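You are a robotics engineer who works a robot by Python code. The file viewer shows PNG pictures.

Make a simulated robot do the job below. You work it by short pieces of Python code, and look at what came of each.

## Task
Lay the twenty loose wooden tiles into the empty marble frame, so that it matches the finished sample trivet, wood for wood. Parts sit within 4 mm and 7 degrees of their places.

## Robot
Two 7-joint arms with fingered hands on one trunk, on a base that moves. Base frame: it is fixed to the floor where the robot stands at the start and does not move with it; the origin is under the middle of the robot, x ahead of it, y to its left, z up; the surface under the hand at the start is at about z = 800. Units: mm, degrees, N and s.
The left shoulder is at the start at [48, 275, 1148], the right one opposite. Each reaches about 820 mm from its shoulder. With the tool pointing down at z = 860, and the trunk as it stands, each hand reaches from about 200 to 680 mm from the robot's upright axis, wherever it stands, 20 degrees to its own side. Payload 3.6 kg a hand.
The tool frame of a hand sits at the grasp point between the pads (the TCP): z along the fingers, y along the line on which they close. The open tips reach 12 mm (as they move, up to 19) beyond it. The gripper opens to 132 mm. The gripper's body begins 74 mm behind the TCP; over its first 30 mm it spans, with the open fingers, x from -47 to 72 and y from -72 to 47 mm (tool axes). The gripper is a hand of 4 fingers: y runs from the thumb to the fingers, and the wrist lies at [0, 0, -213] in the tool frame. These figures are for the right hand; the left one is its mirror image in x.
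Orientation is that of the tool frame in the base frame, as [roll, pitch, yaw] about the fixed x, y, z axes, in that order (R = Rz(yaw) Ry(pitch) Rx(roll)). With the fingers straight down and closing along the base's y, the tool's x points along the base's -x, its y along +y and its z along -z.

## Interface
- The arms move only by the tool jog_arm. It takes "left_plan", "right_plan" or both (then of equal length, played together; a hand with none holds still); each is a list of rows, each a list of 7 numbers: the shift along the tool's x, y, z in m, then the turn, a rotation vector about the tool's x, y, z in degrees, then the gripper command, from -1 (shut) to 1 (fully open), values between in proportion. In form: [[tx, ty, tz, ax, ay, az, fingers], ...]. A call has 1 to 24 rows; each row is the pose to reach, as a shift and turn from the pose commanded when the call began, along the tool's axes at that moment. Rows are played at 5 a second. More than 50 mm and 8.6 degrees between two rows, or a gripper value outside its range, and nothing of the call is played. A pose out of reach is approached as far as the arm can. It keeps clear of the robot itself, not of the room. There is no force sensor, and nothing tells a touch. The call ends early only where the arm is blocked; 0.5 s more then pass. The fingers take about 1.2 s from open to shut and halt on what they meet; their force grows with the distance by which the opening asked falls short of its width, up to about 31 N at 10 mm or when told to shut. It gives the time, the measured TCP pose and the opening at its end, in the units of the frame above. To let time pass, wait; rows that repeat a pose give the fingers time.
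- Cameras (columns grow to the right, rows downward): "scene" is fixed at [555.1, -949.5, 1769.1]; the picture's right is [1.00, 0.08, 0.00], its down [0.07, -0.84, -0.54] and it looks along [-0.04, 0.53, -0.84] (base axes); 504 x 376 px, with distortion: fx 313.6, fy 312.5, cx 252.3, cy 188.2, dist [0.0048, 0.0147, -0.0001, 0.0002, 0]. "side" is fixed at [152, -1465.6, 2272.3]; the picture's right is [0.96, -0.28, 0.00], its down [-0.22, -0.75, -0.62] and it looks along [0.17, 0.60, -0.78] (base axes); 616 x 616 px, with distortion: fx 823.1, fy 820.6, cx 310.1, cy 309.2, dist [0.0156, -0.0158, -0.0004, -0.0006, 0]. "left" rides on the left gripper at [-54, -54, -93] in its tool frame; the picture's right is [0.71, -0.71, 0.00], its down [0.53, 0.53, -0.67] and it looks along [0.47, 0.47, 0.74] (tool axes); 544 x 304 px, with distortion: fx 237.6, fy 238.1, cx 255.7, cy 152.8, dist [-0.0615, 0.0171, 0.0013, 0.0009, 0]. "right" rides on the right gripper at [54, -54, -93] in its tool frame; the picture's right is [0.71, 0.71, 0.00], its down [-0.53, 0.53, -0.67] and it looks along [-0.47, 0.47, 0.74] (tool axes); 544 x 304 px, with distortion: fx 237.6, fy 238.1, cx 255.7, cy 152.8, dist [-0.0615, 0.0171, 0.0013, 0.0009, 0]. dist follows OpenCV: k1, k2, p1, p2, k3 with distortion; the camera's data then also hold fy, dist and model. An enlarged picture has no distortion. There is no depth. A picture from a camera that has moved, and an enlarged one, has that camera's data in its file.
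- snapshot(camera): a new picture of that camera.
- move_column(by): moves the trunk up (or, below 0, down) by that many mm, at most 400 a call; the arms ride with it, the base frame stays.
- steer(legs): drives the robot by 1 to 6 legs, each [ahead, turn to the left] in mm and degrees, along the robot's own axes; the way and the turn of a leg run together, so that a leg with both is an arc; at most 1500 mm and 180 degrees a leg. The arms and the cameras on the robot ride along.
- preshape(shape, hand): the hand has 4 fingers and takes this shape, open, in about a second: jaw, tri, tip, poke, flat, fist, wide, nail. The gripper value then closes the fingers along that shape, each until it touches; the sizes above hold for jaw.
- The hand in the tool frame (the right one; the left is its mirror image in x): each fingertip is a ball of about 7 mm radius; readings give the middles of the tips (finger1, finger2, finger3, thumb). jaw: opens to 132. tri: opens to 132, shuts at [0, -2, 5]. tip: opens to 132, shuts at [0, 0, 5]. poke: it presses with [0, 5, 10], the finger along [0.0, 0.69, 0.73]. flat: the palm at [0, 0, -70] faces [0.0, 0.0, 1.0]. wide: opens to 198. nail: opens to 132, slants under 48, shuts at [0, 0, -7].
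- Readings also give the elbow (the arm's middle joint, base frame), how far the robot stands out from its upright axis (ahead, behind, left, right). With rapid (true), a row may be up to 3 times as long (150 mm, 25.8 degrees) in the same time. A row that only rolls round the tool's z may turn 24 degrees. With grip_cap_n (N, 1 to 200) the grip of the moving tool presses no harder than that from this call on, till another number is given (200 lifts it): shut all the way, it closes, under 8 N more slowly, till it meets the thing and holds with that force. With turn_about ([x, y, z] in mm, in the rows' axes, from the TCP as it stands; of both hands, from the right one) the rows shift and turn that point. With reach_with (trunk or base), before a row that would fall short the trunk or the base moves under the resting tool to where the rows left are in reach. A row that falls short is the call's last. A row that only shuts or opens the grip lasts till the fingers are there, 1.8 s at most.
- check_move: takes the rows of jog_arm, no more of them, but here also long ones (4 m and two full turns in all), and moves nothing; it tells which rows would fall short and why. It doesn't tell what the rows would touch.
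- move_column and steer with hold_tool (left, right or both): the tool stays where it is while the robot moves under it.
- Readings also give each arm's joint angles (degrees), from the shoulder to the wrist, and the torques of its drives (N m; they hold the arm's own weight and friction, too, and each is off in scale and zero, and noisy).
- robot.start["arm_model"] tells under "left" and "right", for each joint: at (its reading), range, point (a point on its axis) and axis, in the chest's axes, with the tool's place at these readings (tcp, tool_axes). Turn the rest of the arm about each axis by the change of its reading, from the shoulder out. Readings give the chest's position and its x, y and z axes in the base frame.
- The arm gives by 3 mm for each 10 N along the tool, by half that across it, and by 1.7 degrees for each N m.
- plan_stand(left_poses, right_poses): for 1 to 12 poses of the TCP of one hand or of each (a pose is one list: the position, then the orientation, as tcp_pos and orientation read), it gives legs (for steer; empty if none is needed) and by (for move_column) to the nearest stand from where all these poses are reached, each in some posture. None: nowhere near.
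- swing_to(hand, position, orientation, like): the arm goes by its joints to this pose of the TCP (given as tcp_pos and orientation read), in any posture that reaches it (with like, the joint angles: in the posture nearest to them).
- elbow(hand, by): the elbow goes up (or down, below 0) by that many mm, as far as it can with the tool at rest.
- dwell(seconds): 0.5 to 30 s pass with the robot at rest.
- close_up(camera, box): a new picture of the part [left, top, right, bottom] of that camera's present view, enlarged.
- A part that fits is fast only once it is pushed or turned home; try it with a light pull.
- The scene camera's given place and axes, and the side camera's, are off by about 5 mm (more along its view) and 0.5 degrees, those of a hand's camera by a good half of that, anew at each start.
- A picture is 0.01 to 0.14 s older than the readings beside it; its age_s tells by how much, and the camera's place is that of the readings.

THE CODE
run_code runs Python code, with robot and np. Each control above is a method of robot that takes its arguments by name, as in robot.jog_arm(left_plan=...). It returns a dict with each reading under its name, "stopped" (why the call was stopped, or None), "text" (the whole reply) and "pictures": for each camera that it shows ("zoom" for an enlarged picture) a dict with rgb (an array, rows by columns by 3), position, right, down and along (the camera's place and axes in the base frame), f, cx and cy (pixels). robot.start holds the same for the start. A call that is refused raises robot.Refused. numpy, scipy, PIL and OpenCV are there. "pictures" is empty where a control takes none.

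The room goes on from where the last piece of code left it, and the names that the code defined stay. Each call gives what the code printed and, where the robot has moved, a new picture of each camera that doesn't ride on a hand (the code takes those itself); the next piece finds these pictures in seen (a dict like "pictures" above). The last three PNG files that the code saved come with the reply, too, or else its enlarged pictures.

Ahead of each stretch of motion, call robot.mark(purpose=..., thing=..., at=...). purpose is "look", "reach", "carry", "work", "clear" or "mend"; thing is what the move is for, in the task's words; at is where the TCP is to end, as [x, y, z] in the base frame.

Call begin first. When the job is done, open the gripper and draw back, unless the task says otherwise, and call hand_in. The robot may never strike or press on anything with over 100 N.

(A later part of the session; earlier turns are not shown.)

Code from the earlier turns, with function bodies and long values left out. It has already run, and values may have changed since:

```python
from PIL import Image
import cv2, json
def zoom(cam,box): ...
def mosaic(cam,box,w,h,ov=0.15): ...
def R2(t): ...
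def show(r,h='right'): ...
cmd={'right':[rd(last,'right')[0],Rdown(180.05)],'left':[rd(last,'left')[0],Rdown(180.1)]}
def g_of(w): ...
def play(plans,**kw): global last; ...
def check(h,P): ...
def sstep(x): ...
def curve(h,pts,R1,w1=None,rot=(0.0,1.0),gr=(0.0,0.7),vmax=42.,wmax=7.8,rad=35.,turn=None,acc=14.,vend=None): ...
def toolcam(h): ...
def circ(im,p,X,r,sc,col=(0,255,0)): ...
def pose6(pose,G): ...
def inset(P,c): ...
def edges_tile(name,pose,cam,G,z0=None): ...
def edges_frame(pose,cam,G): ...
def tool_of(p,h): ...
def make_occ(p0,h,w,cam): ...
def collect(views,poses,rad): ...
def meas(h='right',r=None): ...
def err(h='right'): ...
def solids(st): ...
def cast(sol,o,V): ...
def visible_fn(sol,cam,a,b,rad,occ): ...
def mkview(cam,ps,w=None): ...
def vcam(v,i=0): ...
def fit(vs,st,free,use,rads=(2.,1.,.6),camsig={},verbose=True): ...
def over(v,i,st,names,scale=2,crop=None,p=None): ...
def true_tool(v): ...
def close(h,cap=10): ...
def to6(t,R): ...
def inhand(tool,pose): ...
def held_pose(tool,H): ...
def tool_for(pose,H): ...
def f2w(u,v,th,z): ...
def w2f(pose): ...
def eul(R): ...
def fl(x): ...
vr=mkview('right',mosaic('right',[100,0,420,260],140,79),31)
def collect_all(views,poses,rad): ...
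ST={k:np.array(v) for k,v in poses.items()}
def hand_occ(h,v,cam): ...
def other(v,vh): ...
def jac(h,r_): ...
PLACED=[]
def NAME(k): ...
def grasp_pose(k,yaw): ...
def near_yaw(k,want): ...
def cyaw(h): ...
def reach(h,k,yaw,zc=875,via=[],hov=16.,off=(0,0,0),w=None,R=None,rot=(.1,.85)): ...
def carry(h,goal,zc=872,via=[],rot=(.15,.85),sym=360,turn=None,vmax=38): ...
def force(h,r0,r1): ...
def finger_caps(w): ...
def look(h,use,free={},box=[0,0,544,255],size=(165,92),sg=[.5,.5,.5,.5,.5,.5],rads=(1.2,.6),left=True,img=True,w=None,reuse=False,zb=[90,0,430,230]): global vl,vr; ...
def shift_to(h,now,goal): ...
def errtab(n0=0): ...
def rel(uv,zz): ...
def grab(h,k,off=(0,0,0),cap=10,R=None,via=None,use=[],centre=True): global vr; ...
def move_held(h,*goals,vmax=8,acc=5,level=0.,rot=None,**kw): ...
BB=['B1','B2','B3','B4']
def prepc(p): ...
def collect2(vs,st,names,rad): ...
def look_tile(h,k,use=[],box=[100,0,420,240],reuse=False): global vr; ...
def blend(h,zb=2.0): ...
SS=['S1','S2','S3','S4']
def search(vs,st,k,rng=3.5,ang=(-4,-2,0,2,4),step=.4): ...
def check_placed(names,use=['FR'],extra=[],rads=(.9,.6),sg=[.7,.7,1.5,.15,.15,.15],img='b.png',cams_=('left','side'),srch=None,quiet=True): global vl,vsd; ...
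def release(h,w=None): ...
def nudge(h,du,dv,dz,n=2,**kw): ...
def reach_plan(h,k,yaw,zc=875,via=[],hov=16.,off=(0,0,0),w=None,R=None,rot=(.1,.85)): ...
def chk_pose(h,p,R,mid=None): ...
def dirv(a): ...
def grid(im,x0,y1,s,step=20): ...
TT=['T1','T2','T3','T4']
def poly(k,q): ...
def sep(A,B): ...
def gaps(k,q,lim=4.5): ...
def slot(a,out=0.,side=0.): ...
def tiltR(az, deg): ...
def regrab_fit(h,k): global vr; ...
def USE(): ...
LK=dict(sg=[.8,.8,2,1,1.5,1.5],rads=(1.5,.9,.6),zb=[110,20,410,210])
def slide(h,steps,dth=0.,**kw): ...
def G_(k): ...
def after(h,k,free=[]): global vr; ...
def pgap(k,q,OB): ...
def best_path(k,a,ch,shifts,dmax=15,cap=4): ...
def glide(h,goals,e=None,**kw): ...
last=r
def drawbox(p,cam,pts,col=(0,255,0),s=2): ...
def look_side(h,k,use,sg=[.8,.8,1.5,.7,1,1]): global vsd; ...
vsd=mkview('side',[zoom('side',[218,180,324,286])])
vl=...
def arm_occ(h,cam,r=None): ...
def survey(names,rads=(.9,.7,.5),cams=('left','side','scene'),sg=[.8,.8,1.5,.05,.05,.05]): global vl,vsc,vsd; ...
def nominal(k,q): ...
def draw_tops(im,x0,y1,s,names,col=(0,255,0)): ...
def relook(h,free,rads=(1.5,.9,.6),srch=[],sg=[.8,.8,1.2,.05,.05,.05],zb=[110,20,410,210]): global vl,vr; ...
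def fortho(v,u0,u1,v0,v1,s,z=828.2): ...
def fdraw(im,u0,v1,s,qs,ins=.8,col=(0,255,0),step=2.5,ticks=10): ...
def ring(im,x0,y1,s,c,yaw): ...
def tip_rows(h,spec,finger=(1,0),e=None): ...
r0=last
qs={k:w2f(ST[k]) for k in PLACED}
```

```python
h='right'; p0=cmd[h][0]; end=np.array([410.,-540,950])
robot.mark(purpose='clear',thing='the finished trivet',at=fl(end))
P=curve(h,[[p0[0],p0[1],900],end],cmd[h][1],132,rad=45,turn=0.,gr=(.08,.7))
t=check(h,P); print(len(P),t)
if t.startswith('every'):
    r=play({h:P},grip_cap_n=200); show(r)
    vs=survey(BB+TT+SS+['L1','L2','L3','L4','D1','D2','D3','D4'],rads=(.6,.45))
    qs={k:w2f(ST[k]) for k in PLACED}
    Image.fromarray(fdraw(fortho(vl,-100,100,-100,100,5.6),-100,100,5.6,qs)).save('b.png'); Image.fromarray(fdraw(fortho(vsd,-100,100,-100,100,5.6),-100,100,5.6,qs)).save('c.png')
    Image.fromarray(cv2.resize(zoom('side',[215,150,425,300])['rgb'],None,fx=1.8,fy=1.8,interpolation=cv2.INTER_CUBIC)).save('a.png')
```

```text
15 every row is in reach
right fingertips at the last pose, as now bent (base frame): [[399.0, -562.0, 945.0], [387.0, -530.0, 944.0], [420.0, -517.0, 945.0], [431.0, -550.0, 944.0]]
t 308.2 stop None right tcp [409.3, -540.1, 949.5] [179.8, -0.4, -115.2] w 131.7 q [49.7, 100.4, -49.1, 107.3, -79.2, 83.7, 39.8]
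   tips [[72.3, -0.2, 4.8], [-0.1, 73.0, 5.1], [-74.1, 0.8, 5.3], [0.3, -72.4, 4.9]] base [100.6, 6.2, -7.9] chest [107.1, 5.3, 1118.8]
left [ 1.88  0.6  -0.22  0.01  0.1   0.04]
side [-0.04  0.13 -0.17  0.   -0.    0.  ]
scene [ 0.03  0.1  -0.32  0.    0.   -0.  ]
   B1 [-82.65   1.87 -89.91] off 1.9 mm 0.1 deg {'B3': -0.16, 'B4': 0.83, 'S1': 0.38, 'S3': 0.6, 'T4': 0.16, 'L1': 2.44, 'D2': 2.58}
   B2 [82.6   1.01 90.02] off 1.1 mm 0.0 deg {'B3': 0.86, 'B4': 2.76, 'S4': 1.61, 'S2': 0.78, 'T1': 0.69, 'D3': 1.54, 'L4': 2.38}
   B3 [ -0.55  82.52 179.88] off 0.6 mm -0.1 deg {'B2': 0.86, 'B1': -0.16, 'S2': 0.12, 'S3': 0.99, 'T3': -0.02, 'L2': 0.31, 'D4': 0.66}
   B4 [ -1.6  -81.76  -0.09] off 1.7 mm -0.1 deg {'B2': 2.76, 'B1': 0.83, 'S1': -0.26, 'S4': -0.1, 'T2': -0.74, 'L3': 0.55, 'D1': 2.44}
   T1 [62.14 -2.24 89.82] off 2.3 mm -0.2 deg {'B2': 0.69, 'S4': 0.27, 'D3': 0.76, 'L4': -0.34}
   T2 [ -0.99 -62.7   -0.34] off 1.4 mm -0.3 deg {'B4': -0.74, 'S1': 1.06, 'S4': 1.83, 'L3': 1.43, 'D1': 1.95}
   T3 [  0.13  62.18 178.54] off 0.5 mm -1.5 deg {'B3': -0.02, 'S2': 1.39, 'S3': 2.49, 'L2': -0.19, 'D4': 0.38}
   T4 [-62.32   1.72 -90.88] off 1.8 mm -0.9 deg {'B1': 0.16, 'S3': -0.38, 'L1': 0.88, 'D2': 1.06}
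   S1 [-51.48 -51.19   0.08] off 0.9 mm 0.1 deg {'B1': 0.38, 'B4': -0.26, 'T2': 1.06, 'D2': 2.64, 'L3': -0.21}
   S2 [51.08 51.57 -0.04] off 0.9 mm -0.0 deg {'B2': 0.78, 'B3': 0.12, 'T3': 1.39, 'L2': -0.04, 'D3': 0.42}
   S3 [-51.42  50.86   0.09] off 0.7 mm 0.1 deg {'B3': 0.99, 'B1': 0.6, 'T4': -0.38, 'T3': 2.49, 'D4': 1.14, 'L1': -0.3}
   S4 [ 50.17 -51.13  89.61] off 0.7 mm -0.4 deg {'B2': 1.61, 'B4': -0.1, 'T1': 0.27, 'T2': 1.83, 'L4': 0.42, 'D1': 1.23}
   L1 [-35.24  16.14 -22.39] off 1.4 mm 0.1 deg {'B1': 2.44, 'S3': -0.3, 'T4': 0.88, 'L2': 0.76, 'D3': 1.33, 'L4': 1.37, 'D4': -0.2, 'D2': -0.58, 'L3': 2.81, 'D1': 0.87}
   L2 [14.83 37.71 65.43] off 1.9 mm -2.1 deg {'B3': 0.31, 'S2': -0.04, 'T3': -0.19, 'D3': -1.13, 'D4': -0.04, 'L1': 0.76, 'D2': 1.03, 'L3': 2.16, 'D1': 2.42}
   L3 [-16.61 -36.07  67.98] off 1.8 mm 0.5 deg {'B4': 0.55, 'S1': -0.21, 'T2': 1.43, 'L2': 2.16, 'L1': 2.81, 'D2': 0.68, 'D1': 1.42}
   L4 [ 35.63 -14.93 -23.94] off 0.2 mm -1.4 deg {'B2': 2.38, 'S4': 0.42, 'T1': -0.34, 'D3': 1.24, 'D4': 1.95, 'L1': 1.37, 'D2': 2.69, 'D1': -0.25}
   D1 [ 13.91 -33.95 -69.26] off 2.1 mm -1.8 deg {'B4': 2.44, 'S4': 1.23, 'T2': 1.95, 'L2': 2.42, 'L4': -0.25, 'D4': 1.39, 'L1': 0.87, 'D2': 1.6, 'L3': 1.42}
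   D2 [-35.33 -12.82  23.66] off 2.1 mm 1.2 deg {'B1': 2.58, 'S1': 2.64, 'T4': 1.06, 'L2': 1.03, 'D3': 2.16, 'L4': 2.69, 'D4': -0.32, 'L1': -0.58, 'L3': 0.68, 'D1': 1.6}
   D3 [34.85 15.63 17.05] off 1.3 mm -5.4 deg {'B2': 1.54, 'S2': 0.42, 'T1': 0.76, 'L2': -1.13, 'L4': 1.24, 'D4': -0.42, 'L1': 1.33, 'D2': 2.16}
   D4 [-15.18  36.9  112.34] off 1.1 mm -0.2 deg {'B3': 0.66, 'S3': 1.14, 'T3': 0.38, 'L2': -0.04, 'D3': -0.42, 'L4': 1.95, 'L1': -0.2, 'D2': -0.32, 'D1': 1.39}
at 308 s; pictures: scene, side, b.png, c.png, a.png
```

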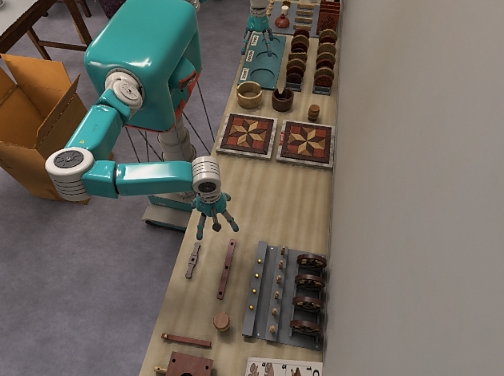

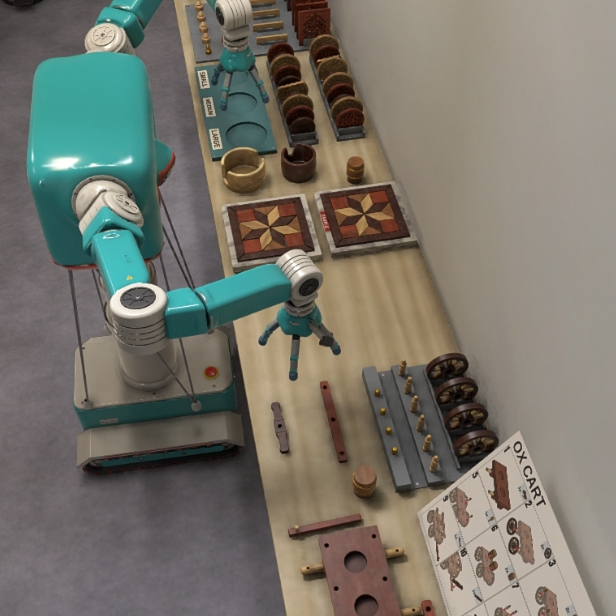

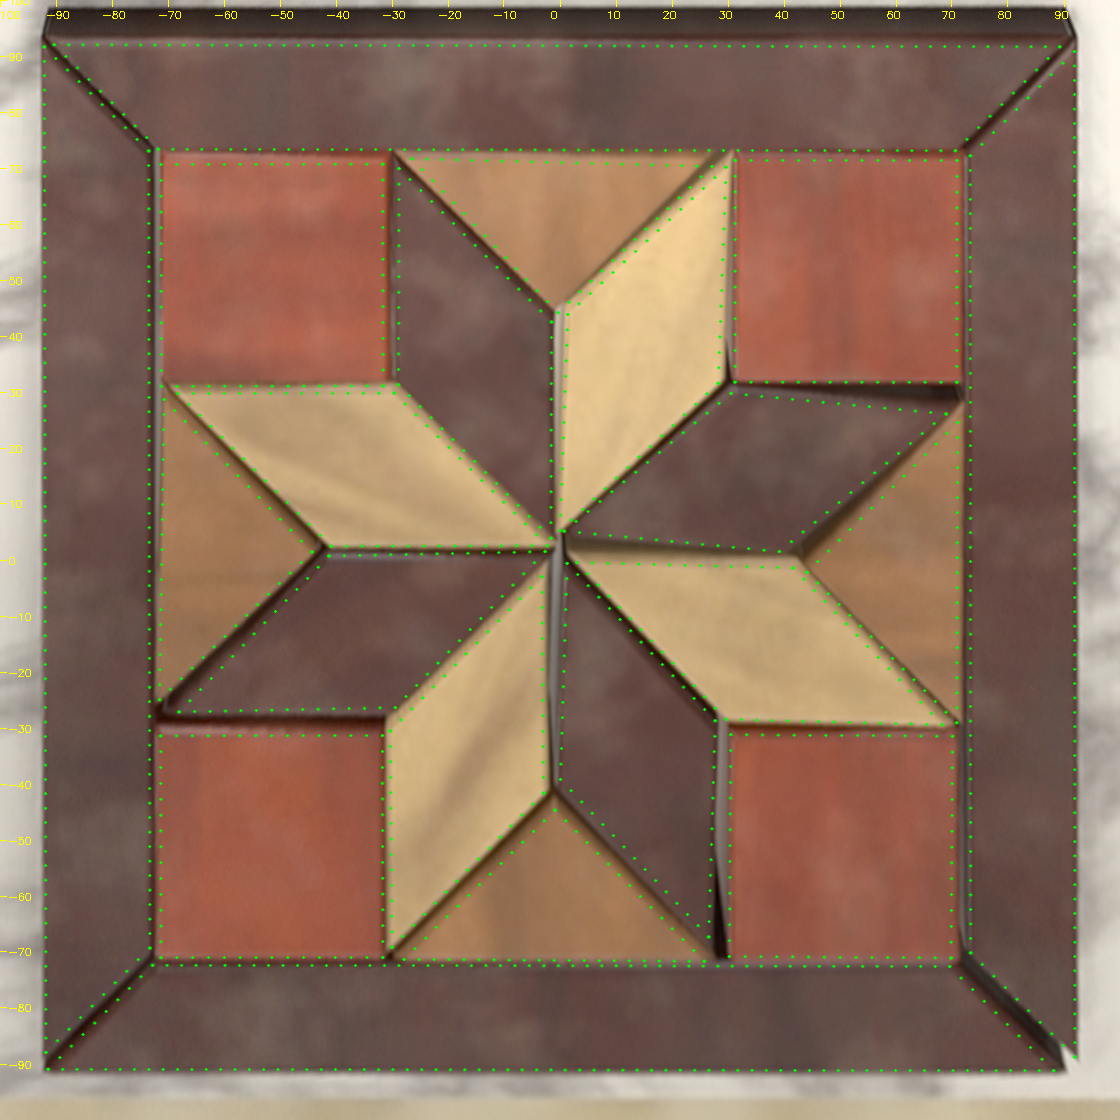

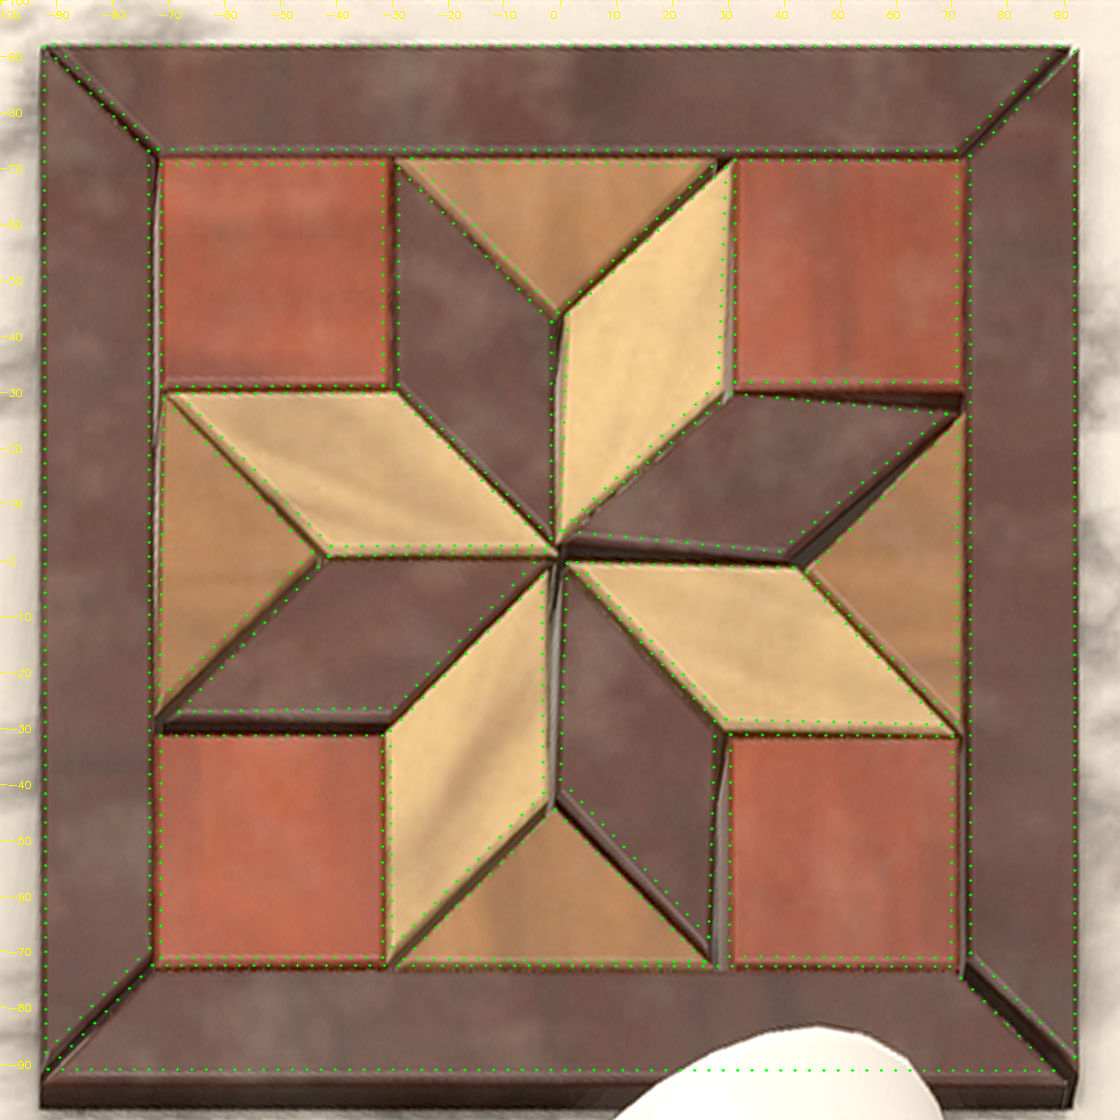

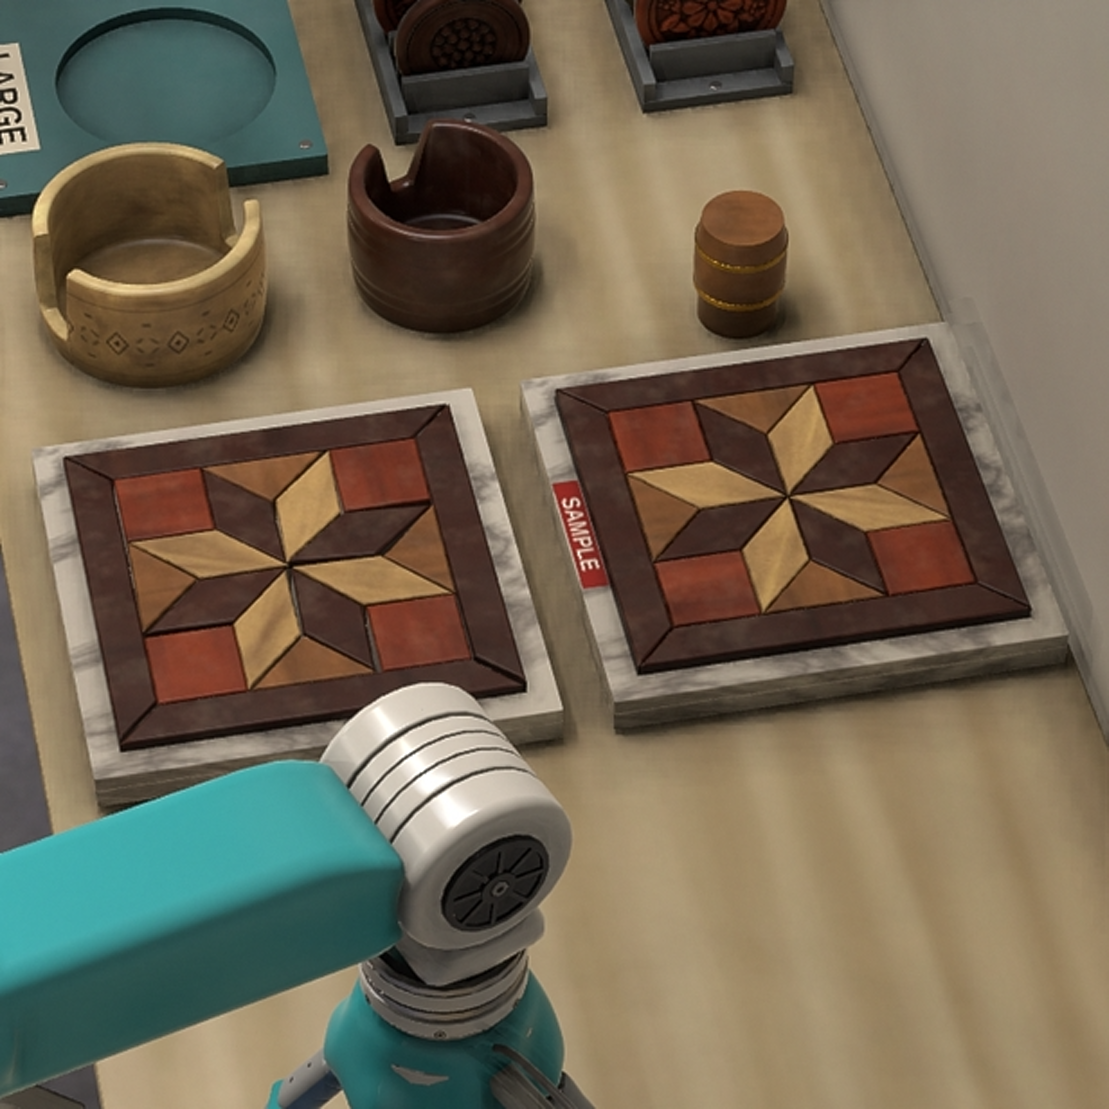

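```python
def edge_angle(v,a,b,hw=2.2,sign=1):
    s=10; im=fortho(v,-10,80,-10,45,s).astype(float).mean(2); im=cv2.GaussianBlur(im,(0,0),1.5)
    a,b=np.array(a,float),np.array(b,float); best=None
    for da in np.arange(-3,3.01,.1):
        for off in np.arange(-hw,hw+.01,.1):
            m=(a+b)/2; d=R2(da)@(b-a); n=np.array([-d[1],d[0]])/np.linalg.norm(d); X=m+np.linspace(-.5,.5,60)[:,None]*d+off*n
            f=lambda Y: cv2.remap(im.astype(np.float32),((Y[:,0]+10)*s-.5).astype(np.float32)[None],((45-Y[:,1])*s-.5).astype(np.float32)[None],cv2.INTER_LINEAR)[0]
            sc=sign*(f(X+.3*n)-f(X-.3*n)).mean()
            if best is None or sc>best[0]: best=(sc,np.degrees(np.arctan2(d[1],d[0])),off)
    return np.round(best,2)
print('left  upper edge',edge_angle(vl,(42,30),(68,27.8),sign=-1))
print('side  lower edge',edge_angle(vsd,(6,2.8),(38,.4),hw=1.2,sign=1))
print('side  outer edge (45 nominal)',edge_angle(vsd,(44,3),(64,20),hw=1.5,sign=1))
print('left  inner edge (45 nominal)',edge_angle(vl,(5,8),(27,27),hw=1.5,sign=-1))
ims=[]
for c in('side','scene'):
    a=robot.start['pictures'][c]['rgb']; b=robot.snapshot(camera=c)['pictures'][c]['rgb']
    box=(170,0,560,616) if c=='side' else (130,0,345,376); sc=1.3 if c=='side' else 2.13
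    cr=lambda x: cv2.resize(x[box[1]:box[3],box[0]:box[2]],None,fx=sc,fy=sc,interpolation=cv2.INTER_CUBIC)
    d=np.clip(cv2.GaussianBlur(np.abs(a.astype(np.float32)-b).max(2),(0,0),.7)*4,0,255).astype(np.uint8)
    Image.fromarray(np.hstack([cr(a),cr(b),cr(np.dstack([d]*3))])).save('a.png' if c=='side' else 'b.png')
```

```text
left  upper edge [19.68 -5.94  0.  ]
side  lower edge [33.4  -7.29  0.3 ]
side  outer edge (45 nominal) [24.58 40.96  0.1 ]
left  inner edge (45 nominal) [31.07 42.12  0.5 ]
at 308 s; pictures: a.png, b.png
```

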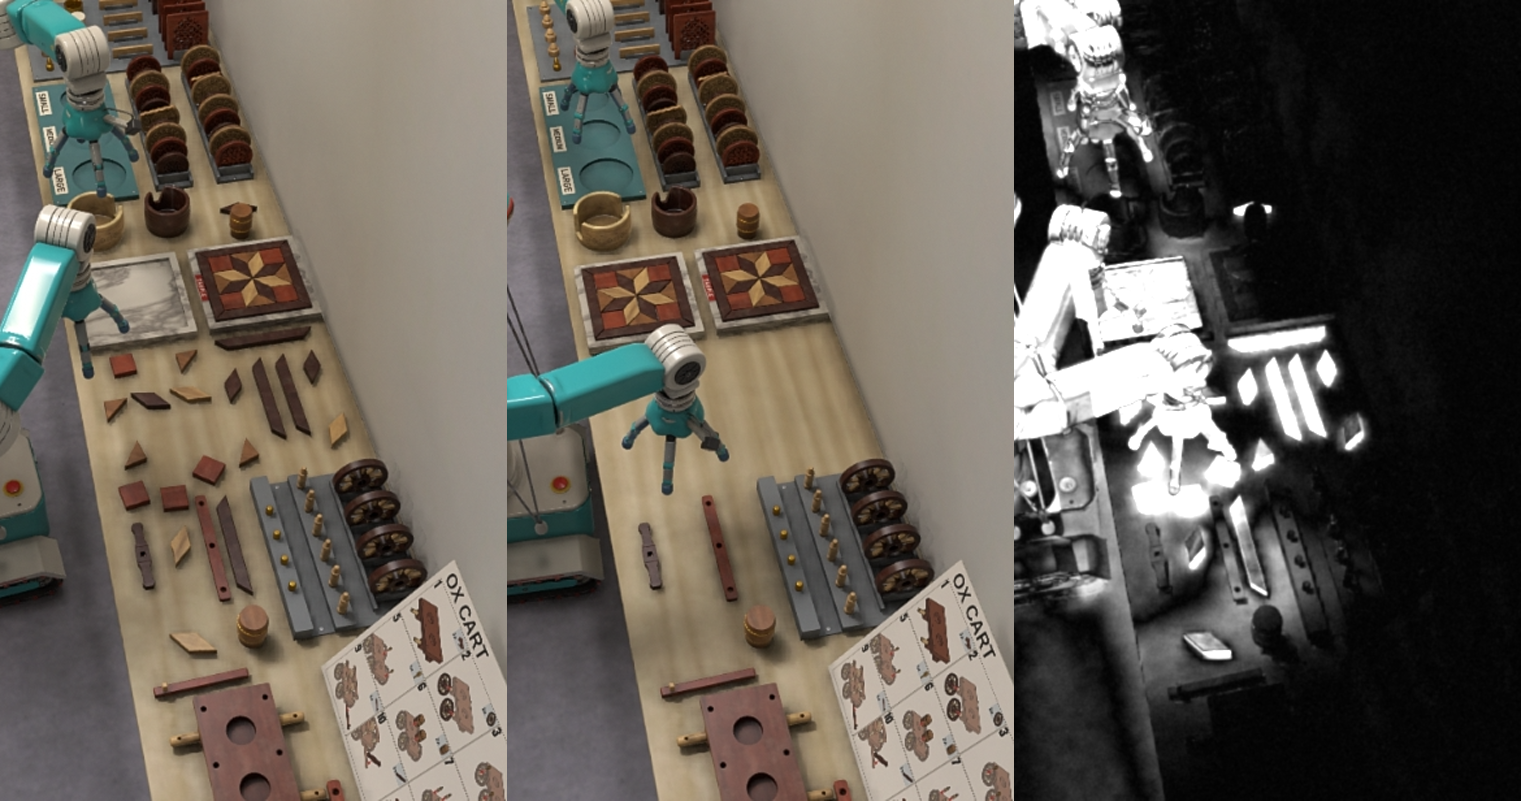

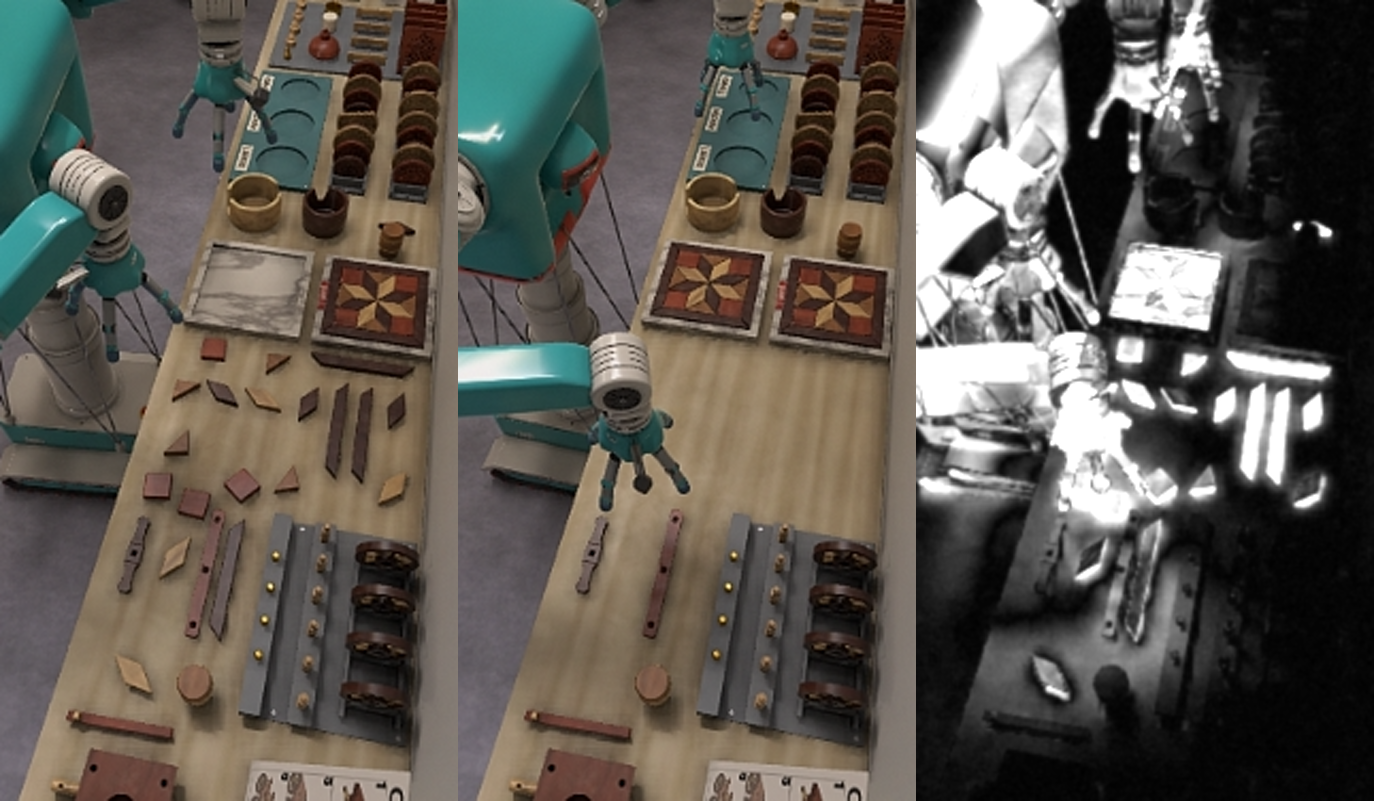

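```python
vz=mkview('left',mosaic('left',[240,180,300,215],60,34),132); vz['d']=vl['d'].copy()
ims=[]
for v in(vz,vsd,vr):
    im=fortho(v,-6,78,-6,36,12.5).astype(float); im=(255*np.clip((im-30)/130,0,1)).astype(np.uint8)
    ims.append(fdraw(im,-6,36,12.5,{},ticks=5))
Image.fromarray(np.vstack(ims)).save('a.png')
```

```text
at 308 s; pictures: a.png
```

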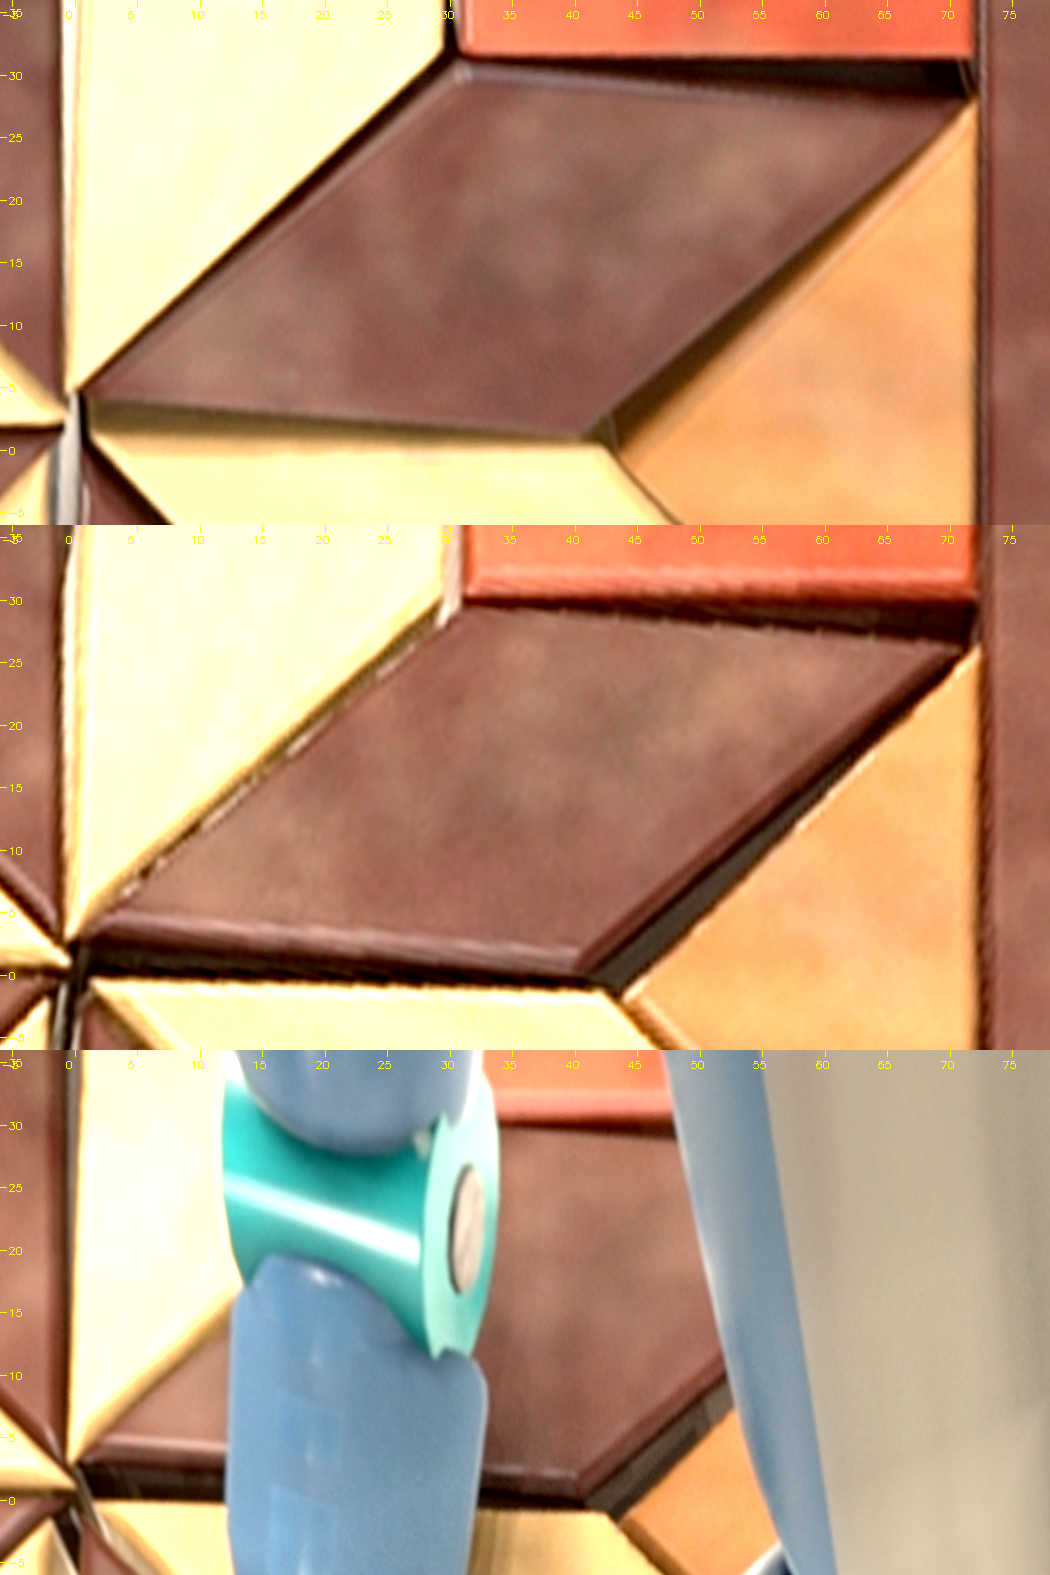

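Request:
hand_in()

```text
Handed in.
```

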